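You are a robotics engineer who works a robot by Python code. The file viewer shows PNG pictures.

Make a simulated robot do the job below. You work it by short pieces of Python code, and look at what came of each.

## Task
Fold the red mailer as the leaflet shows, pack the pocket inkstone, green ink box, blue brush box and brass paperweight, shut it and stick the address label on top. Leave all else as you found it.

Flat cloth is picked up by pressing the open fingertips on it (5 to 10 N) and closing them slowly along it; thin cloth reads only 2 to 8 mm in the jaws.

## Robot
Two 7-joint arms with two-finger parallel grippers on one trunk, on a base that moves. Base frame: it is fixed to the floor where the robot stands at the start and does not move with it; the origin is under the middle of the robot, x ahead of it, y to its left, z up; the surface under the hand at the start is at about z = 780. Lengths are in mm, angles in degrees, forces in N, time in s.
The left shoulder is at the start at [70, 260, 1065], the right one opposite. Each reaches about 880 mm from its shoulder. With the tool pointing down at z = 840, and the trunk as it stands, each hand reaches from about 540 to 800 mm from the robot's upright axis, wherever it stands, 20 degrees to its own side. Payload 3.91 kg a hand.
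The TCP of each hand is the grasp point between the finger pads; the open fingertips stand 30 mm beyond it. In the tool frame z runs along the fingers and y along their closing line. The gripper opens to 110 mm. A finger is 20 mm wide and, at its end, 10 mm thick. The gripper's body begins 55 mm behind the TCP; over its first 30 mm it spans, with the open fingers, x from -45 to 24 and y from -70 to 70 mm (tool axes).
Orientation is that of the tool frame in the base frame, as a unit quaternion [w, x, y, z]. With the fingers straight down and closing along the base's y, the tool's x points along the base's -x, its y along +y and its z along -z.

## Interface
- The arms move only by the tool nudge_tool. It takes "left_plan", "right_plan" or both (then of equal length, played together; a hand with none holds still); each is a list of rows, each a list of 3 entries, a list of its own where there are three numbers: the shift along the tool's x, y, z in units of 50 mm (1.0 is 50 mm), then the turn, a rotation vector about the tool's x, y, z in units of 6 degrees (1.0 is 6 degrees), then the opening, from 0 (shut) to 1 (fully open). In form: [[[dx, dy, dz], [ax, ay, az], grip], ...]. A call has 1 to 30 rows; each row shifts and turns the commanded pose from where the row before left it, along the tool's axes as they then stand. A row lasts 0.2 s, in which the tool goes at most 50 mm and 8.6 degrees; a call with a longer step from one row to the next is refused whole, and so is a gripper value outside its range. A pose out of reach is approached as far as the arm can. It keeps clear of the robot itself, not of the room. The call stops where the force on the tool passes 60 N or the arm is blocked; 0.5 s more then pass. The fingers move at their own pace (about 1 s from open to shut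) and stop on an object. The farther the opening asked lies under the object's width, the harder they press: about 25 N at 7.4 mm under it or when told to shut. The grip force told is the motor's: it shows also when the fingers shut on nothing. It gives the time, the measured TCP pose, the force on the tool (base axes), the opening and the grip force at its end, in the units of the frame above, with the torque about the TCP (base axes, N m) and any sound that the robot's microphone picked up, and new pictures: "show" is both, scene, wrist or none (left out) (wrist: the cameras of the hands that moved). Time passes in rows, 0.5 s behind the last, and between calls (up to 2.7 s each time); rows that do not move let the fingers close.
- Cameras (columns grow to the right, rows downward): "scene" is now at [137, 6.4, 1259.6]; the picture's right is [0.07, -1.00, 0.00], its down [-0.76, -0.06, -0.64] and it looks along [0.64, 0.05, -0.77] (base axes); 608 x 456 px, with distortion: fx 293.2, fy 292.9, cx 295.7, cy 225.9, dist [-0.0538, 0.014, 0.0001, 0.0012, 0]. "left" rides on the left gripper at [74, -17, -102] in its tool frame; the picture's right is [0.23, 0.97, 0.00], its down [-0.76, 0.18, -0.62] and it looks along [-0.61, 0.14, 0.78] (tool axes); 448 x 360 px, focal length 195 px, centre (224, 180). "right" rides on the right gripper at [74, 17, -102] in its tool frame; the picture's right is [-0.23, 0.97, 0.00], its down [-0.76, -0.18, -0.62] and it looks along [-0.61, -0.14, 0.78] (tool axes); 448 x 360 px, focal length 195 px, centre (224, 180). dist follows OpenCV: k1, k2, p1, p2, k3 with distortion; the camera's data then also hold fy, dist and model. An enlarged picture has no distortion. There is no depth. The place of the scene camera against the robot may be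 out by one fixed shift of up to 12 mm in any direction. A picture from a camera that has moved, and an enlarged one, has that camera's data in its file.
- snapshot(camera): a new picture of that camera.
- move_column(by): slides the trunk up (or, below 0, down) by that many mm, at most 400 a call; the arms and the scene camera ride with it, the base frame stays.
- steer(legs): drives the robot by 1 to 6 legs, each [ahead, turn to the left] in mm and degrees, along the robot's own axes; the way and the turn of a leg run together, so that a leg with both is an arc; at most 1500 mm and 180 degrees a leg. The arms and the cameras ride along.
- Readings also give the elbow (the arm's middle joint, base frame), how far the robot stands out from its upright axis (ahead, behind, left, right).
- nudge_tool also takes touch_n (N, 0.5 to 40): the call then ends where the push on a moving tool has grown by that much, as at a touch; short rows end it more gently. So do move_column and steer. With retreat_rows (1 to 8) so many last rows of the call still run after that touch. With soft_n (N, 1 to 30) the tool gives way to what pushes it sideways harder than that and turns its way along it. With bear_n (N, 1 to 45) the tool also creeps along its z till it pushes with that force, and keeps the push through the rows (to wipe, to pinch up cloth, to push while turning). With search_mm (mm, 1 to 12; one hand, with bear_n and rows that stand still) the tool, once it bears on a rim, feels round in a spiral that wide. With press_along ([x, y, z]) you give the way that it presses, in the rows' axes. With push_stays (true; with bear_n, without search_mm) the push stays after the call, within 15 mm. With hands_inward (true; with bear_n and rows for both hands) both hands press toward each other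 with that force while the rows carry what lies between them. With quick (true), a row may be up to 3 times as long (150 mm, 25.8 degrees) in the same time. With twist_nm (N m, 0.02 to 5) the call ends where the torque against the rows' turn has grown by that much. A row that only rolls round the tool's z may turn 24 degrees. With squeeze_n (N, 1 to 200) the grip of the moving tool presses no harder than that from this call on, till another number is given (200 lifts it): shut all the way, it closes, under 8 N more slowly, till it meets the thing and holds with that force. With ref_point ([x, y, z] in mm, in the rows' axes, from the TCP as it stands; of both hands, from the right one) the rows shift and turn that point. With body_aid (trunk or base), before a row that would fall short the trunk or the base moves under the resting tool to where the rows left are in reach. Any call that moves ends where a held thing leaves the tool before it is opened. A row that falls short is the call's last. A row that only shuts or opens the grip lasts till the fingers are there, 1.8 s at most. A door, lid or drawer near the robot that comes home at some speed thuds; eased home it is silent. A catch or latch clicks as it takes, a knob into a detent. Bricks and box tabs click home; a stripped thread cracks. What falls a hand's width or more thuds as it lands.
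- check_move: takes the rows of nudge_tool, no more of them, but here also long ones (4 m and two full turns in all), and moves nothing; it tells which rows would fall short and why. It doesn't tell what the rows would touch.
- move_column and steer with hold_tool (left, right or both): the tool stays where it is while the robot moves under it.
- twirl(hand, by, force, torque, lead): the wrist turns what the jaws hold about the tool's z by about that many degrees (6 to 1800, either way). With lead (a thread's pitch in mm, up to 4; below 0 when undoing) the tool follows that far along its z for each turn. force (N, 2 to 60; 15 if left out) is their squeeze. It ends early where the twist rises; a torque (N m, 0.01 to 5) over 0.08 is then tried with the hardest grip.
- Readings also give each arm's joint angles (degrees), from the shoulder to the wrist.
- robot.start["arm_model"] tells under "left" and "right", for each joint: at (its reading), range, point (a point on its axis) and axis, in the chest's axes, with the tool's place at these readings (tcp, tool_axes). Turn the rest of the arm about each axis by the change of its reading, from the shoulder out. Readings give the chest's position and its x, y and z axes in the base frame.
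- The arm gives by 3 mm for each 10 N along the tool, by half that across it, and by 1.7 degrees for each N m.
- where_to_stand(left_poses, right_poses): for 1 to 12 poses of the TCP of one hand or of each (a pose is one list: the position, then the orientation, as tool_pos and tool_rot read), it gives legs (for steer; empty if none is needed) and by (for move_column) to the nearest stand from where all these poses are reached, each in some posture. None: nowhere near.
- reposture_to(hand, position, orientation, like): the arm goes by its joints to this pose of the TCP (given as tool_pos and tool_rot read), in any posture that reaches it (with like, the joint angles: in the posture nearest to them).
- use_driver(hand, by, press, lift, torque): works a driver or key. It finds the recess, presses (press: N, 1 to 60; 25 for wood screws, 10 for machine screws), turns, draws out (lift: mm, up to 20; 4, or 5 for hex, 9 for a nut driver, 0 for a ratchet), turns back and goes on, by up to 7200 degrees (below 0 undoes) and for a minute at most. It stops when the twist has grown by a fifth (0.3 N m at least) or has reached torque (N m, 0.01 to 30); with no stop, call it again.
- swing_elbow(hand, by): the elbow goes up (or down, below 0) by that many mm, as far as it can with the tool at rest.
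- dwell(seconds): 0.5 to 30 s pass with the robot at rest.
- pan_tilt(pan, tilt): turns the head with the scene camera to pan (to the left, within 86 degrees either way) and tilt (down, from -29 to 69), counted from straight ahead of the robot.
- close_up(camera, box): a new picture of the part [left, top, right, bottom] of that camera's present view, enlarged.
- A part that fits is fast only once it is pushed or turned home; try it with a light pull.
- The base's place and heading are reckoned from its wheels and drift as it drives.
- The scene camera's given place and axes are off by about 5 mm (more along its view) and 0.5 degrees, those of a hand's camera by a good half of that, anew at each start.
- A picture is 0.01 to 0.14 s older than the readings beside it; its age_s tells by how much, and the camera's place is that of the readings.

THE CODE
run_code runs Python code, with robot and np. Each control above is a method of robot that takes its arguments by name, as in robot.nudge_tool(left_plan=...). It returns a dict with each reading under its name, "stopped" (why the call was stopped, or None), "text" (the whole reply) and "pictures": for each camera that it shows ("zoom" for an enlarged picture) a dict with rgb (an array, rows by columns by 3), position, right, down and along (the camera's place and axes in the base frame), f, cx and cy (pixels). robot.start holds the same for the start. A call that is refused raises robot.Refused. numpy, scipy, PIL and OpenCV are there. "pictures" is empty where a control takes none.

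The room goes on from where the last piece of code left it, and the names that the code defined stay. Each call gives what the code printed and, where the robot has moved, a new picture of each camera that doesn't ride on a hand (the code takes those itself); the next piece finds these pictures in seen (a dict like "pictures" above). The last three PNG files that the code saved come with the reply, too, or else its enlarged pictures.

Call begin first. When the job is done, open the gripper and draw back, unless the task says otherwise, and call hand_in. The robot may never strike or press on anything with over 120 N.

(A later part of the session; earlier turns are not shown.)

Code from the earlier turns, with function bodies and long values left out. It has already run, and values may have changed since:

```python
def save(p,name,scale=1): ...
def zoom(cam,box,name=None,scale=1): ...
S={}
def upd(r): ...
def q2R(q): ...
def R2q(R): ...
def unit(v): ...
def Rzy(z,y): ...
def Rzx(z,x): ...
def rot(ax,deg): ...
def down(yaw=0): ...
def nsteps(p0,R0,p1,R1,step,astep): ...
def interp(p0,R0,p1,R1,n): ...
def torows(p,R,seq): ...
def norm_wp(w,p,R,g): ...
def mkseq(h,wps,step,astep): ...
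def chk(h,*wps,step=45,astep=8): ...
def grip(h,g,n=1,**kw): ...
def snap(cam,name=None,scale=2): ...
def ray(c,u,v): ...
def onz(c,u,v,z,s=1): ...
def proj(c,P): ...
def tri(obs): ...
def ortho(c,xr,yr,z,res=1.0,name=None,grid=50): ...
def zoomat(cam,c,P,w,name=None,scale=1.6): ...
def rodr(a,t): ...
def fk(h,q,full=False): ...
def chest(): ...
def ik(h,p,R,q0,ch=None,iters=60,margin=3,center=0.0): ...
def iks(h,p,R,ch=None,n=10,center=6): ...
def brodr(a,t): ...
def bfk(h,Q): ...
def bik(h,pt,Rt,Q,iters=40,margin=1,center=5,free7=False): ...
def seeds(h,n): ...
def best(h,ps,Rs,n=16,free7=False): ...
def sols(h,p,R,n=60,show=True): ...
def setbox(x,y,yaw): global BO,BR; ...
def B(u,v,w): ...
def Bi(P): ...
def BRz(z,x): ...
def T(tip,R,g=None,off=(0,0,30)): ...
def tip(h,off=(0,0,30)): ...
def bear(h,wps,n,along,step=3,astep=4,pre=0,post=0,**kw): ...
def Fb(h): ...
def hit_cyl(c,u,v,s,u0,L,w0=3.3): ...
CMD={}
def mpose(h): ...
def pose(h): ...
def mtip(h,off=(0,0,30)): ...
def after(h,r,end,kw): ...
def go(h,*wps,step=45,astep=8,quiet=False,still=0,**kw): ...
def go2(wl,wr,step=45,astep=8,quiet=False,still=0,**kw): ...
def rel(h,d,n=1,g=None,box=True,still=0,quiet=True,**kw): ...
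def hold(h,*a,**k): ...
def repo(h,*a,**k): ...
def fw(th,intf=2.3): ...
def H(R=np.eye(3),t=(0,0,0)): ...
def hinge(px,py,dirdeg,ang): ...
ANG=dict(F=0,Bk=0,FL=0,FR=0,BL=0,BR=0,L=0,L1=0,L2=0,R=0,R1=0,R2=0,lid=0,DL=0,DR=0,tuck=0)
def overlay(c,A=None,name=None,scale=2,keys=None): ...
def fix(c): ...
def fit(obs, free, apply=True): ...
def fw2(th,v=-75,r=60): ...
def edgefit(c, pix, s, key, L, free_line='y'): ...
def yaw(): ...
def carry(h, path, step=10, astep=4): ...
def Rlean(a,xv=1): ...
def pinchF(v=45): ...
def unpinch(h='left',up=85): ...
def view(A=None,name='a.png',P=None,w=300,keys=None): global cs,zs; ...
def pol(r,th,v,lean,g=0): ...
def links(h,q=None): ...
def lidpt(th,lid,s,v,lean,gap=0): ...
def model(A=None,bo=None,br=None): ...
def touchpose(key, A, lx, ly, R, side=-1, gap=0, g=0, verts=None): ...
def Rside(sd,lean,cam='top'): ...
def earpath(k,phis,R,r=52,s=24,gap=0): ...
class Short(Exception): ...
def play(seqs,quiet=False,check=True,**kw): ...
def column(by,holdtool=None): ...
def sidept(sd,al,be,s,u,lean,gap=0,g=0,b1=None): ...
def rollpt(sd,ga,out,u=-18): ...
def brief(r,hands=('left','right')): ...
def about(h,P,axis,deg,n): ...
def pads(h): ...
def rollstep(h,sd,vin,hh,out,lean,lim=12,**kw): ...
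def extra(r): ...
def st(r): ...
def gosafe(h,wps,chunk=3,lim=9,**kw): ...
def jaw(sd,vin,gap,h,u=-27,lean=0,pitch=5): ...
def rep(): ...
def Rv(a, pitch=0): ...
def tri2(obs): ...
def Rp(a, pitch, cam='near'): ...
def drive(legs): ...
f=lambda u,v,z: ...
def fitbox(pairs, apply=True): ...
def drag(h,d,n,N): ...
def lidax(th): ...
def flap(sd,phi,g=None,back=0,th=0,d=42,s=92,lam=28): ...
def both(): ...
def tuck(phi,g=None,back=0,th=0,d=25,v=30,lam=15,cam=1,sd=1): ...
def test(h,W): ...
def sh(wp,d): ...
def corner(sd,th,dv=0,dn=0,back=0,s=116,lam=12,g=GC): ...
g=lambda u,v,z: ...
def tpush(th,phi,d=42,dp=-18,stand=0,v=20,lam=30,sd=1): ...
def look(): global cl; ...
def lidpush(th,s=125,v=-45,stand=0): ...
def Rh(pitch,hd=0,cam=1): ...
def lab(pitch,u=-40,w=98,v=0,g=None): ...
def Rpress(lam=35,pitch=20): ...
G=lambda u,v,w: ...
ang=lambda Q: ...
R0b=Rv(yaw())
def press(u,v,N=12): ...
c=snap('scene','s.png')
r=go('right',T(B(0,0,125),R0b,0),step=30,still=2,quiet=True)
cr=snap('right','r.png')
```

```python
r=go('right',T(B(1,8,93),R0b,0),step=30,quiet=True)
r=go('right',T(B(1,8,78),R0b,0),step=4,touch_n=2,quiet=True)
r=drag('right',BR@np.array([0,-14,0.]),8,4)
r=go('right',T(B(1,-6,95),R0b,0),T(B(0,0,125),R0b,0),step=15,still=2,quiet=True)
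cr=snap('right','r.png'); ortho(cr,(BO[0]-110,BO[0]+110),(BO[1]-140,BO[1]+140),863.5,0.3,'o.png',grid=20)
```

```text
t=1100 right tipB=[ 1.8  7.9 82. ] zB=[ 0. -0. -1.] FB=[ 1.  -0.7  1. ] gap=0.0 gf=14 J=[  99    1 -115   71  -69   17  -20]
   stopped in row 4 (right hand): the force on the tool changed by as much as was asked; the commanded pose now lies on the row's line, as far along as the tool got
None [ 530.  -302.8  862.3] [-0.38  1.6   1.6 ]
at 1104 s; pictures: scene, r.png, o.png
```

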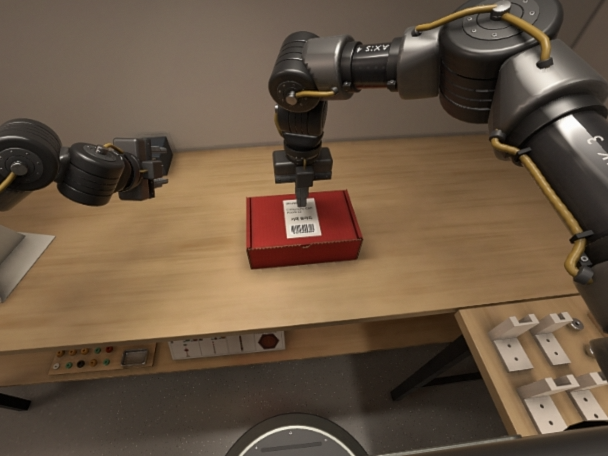

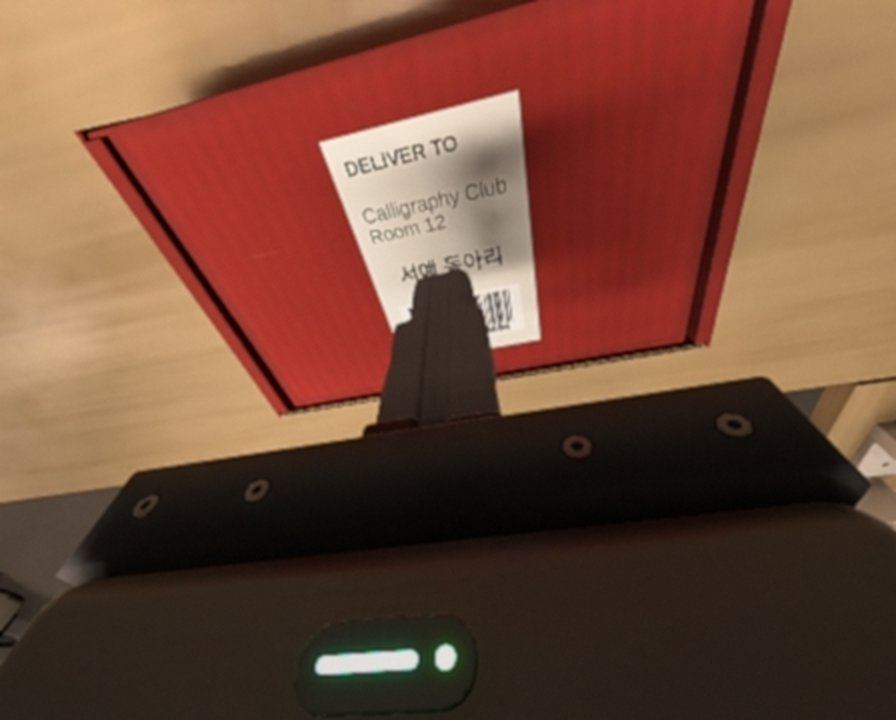

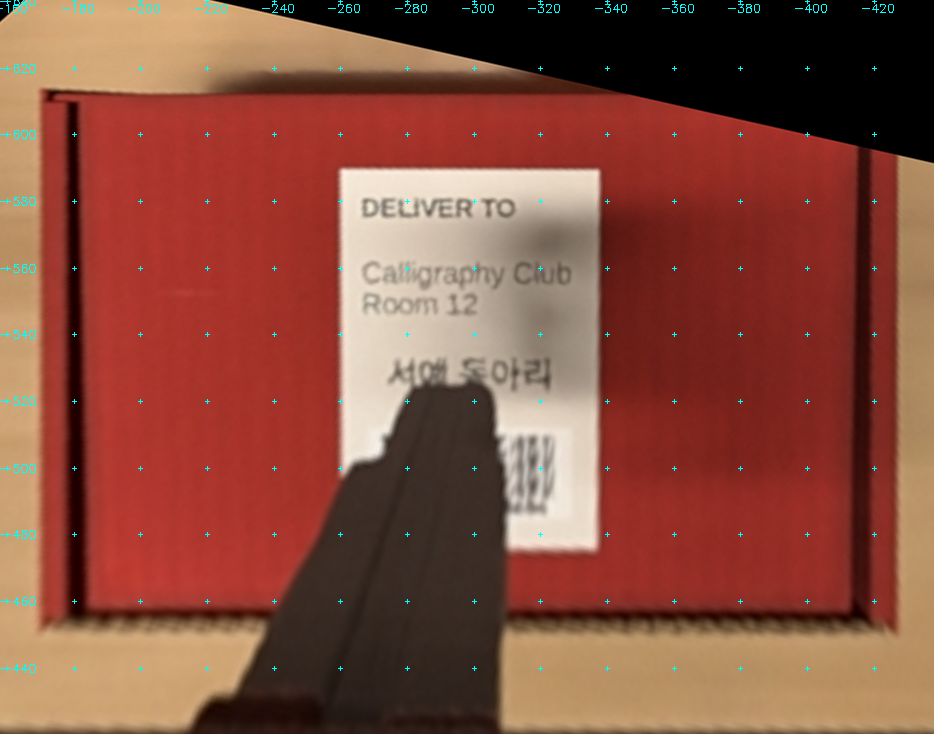

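```python
r=go('right',T(B(-20,-60,190),R0b,1.0),T(B(-110,-260,230),R0b,1.0),step=40,quiet=True)
r=grip('left',1.0,1)
r=column(100); CMD.clear()
r=drive([[-120,0]])
r=robot.dwell(seconds=10); upd(r)
r=robot.pan_tilt(pan=8,tilt=45); upd(r)
c=snap('scene','s.png'); z=zoomat('scene',c,B(0,0,60),160,'z1.png',1.8)
print(S['left_finger_gap'],S['right_finger_gap'],mtip('left'),mtip('right'),S.get('stops so far'))
```

```text
t=1107 left tipB=[ 91.7 296.1 188.6] zB=[ 0.8  -0.15 -0.57] FB=[0.  0.3 0.2] gap=110.0 gf=0 J=[ 67  43 -59 111 -63 -51  30]
t=1109 left tipB=[ 91.6 295.9 286.5] zB=[ 0.8  -0.15 -0.57] FB=[-1.1  0.4 -0.3] gap=110.0 gf=0 J=[ 67  43 -59 111 -64 -51  30]
 right tipB=[-109.  -259.4  327.5] zB=[-0.01  0.   -1.  ] FB=[-0.1  0.3  0.1] gap=109.4 gf=0 J=[ 127   42 -122  112  -75   23  -26]
None [-182.2, -222.0, -0.7] 
110.0 109.4 [ 496.73    1.91 1068.31] [ 302.32 -556.6  1108.6 ] 1, the hardest at 61 N
at 1122 s; pictures: scene, s.png, z1.png
```

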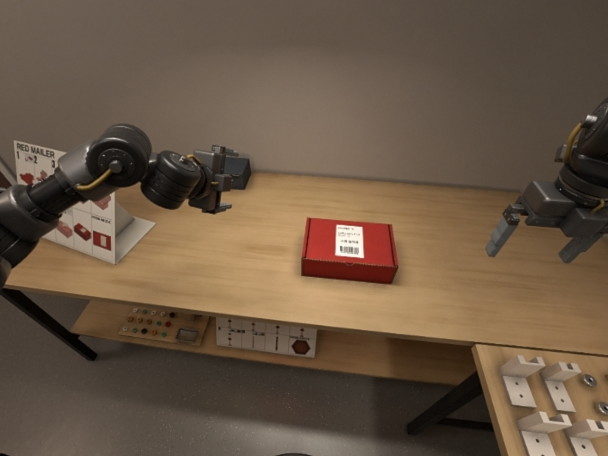

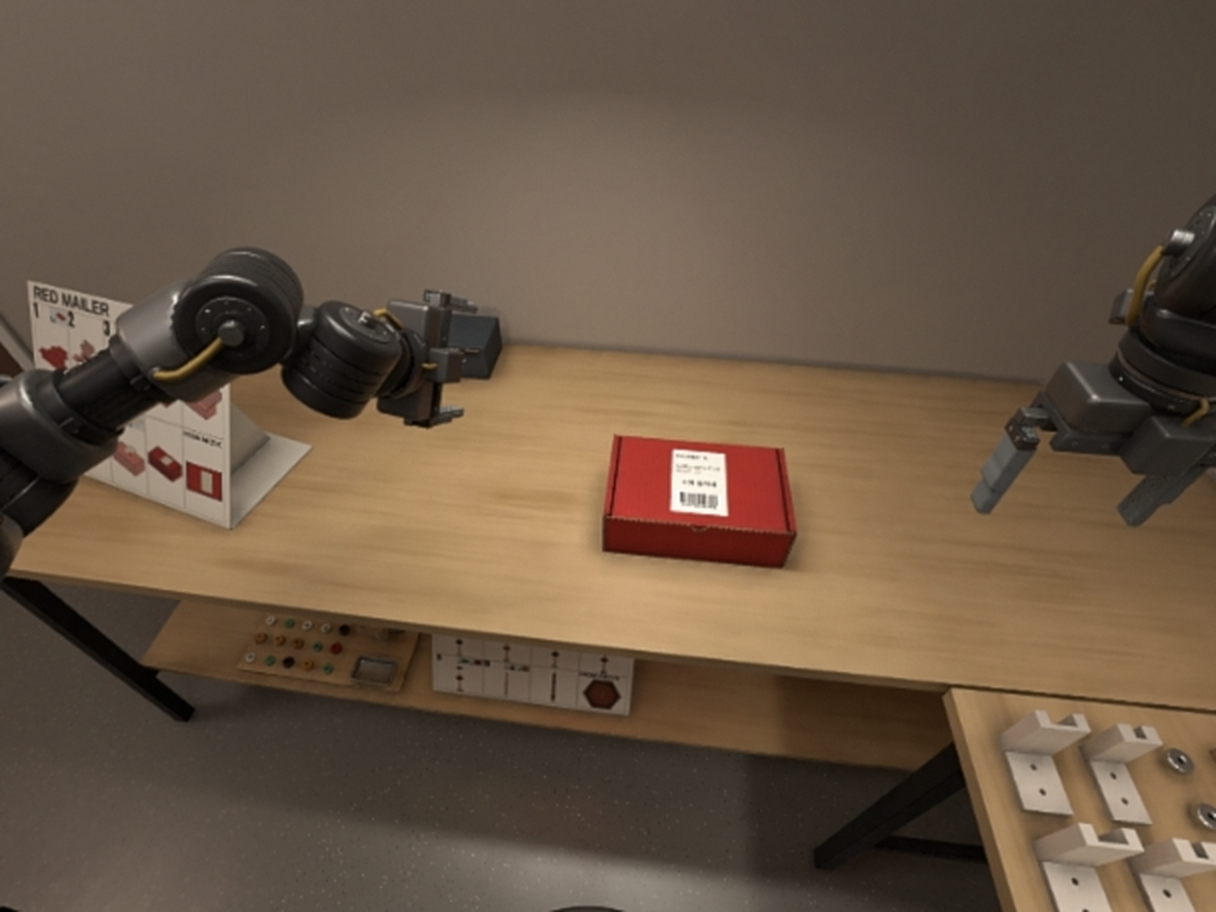

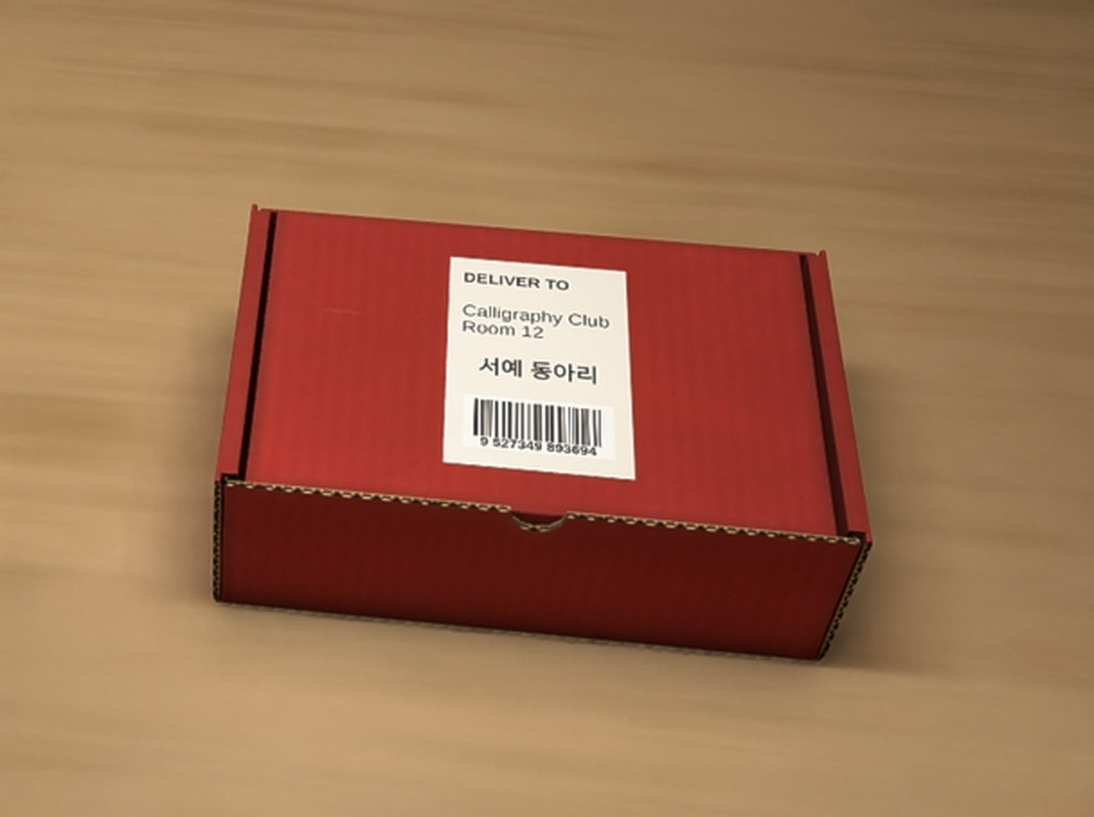

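Request:
hand_in()

```text
Handed in.
```

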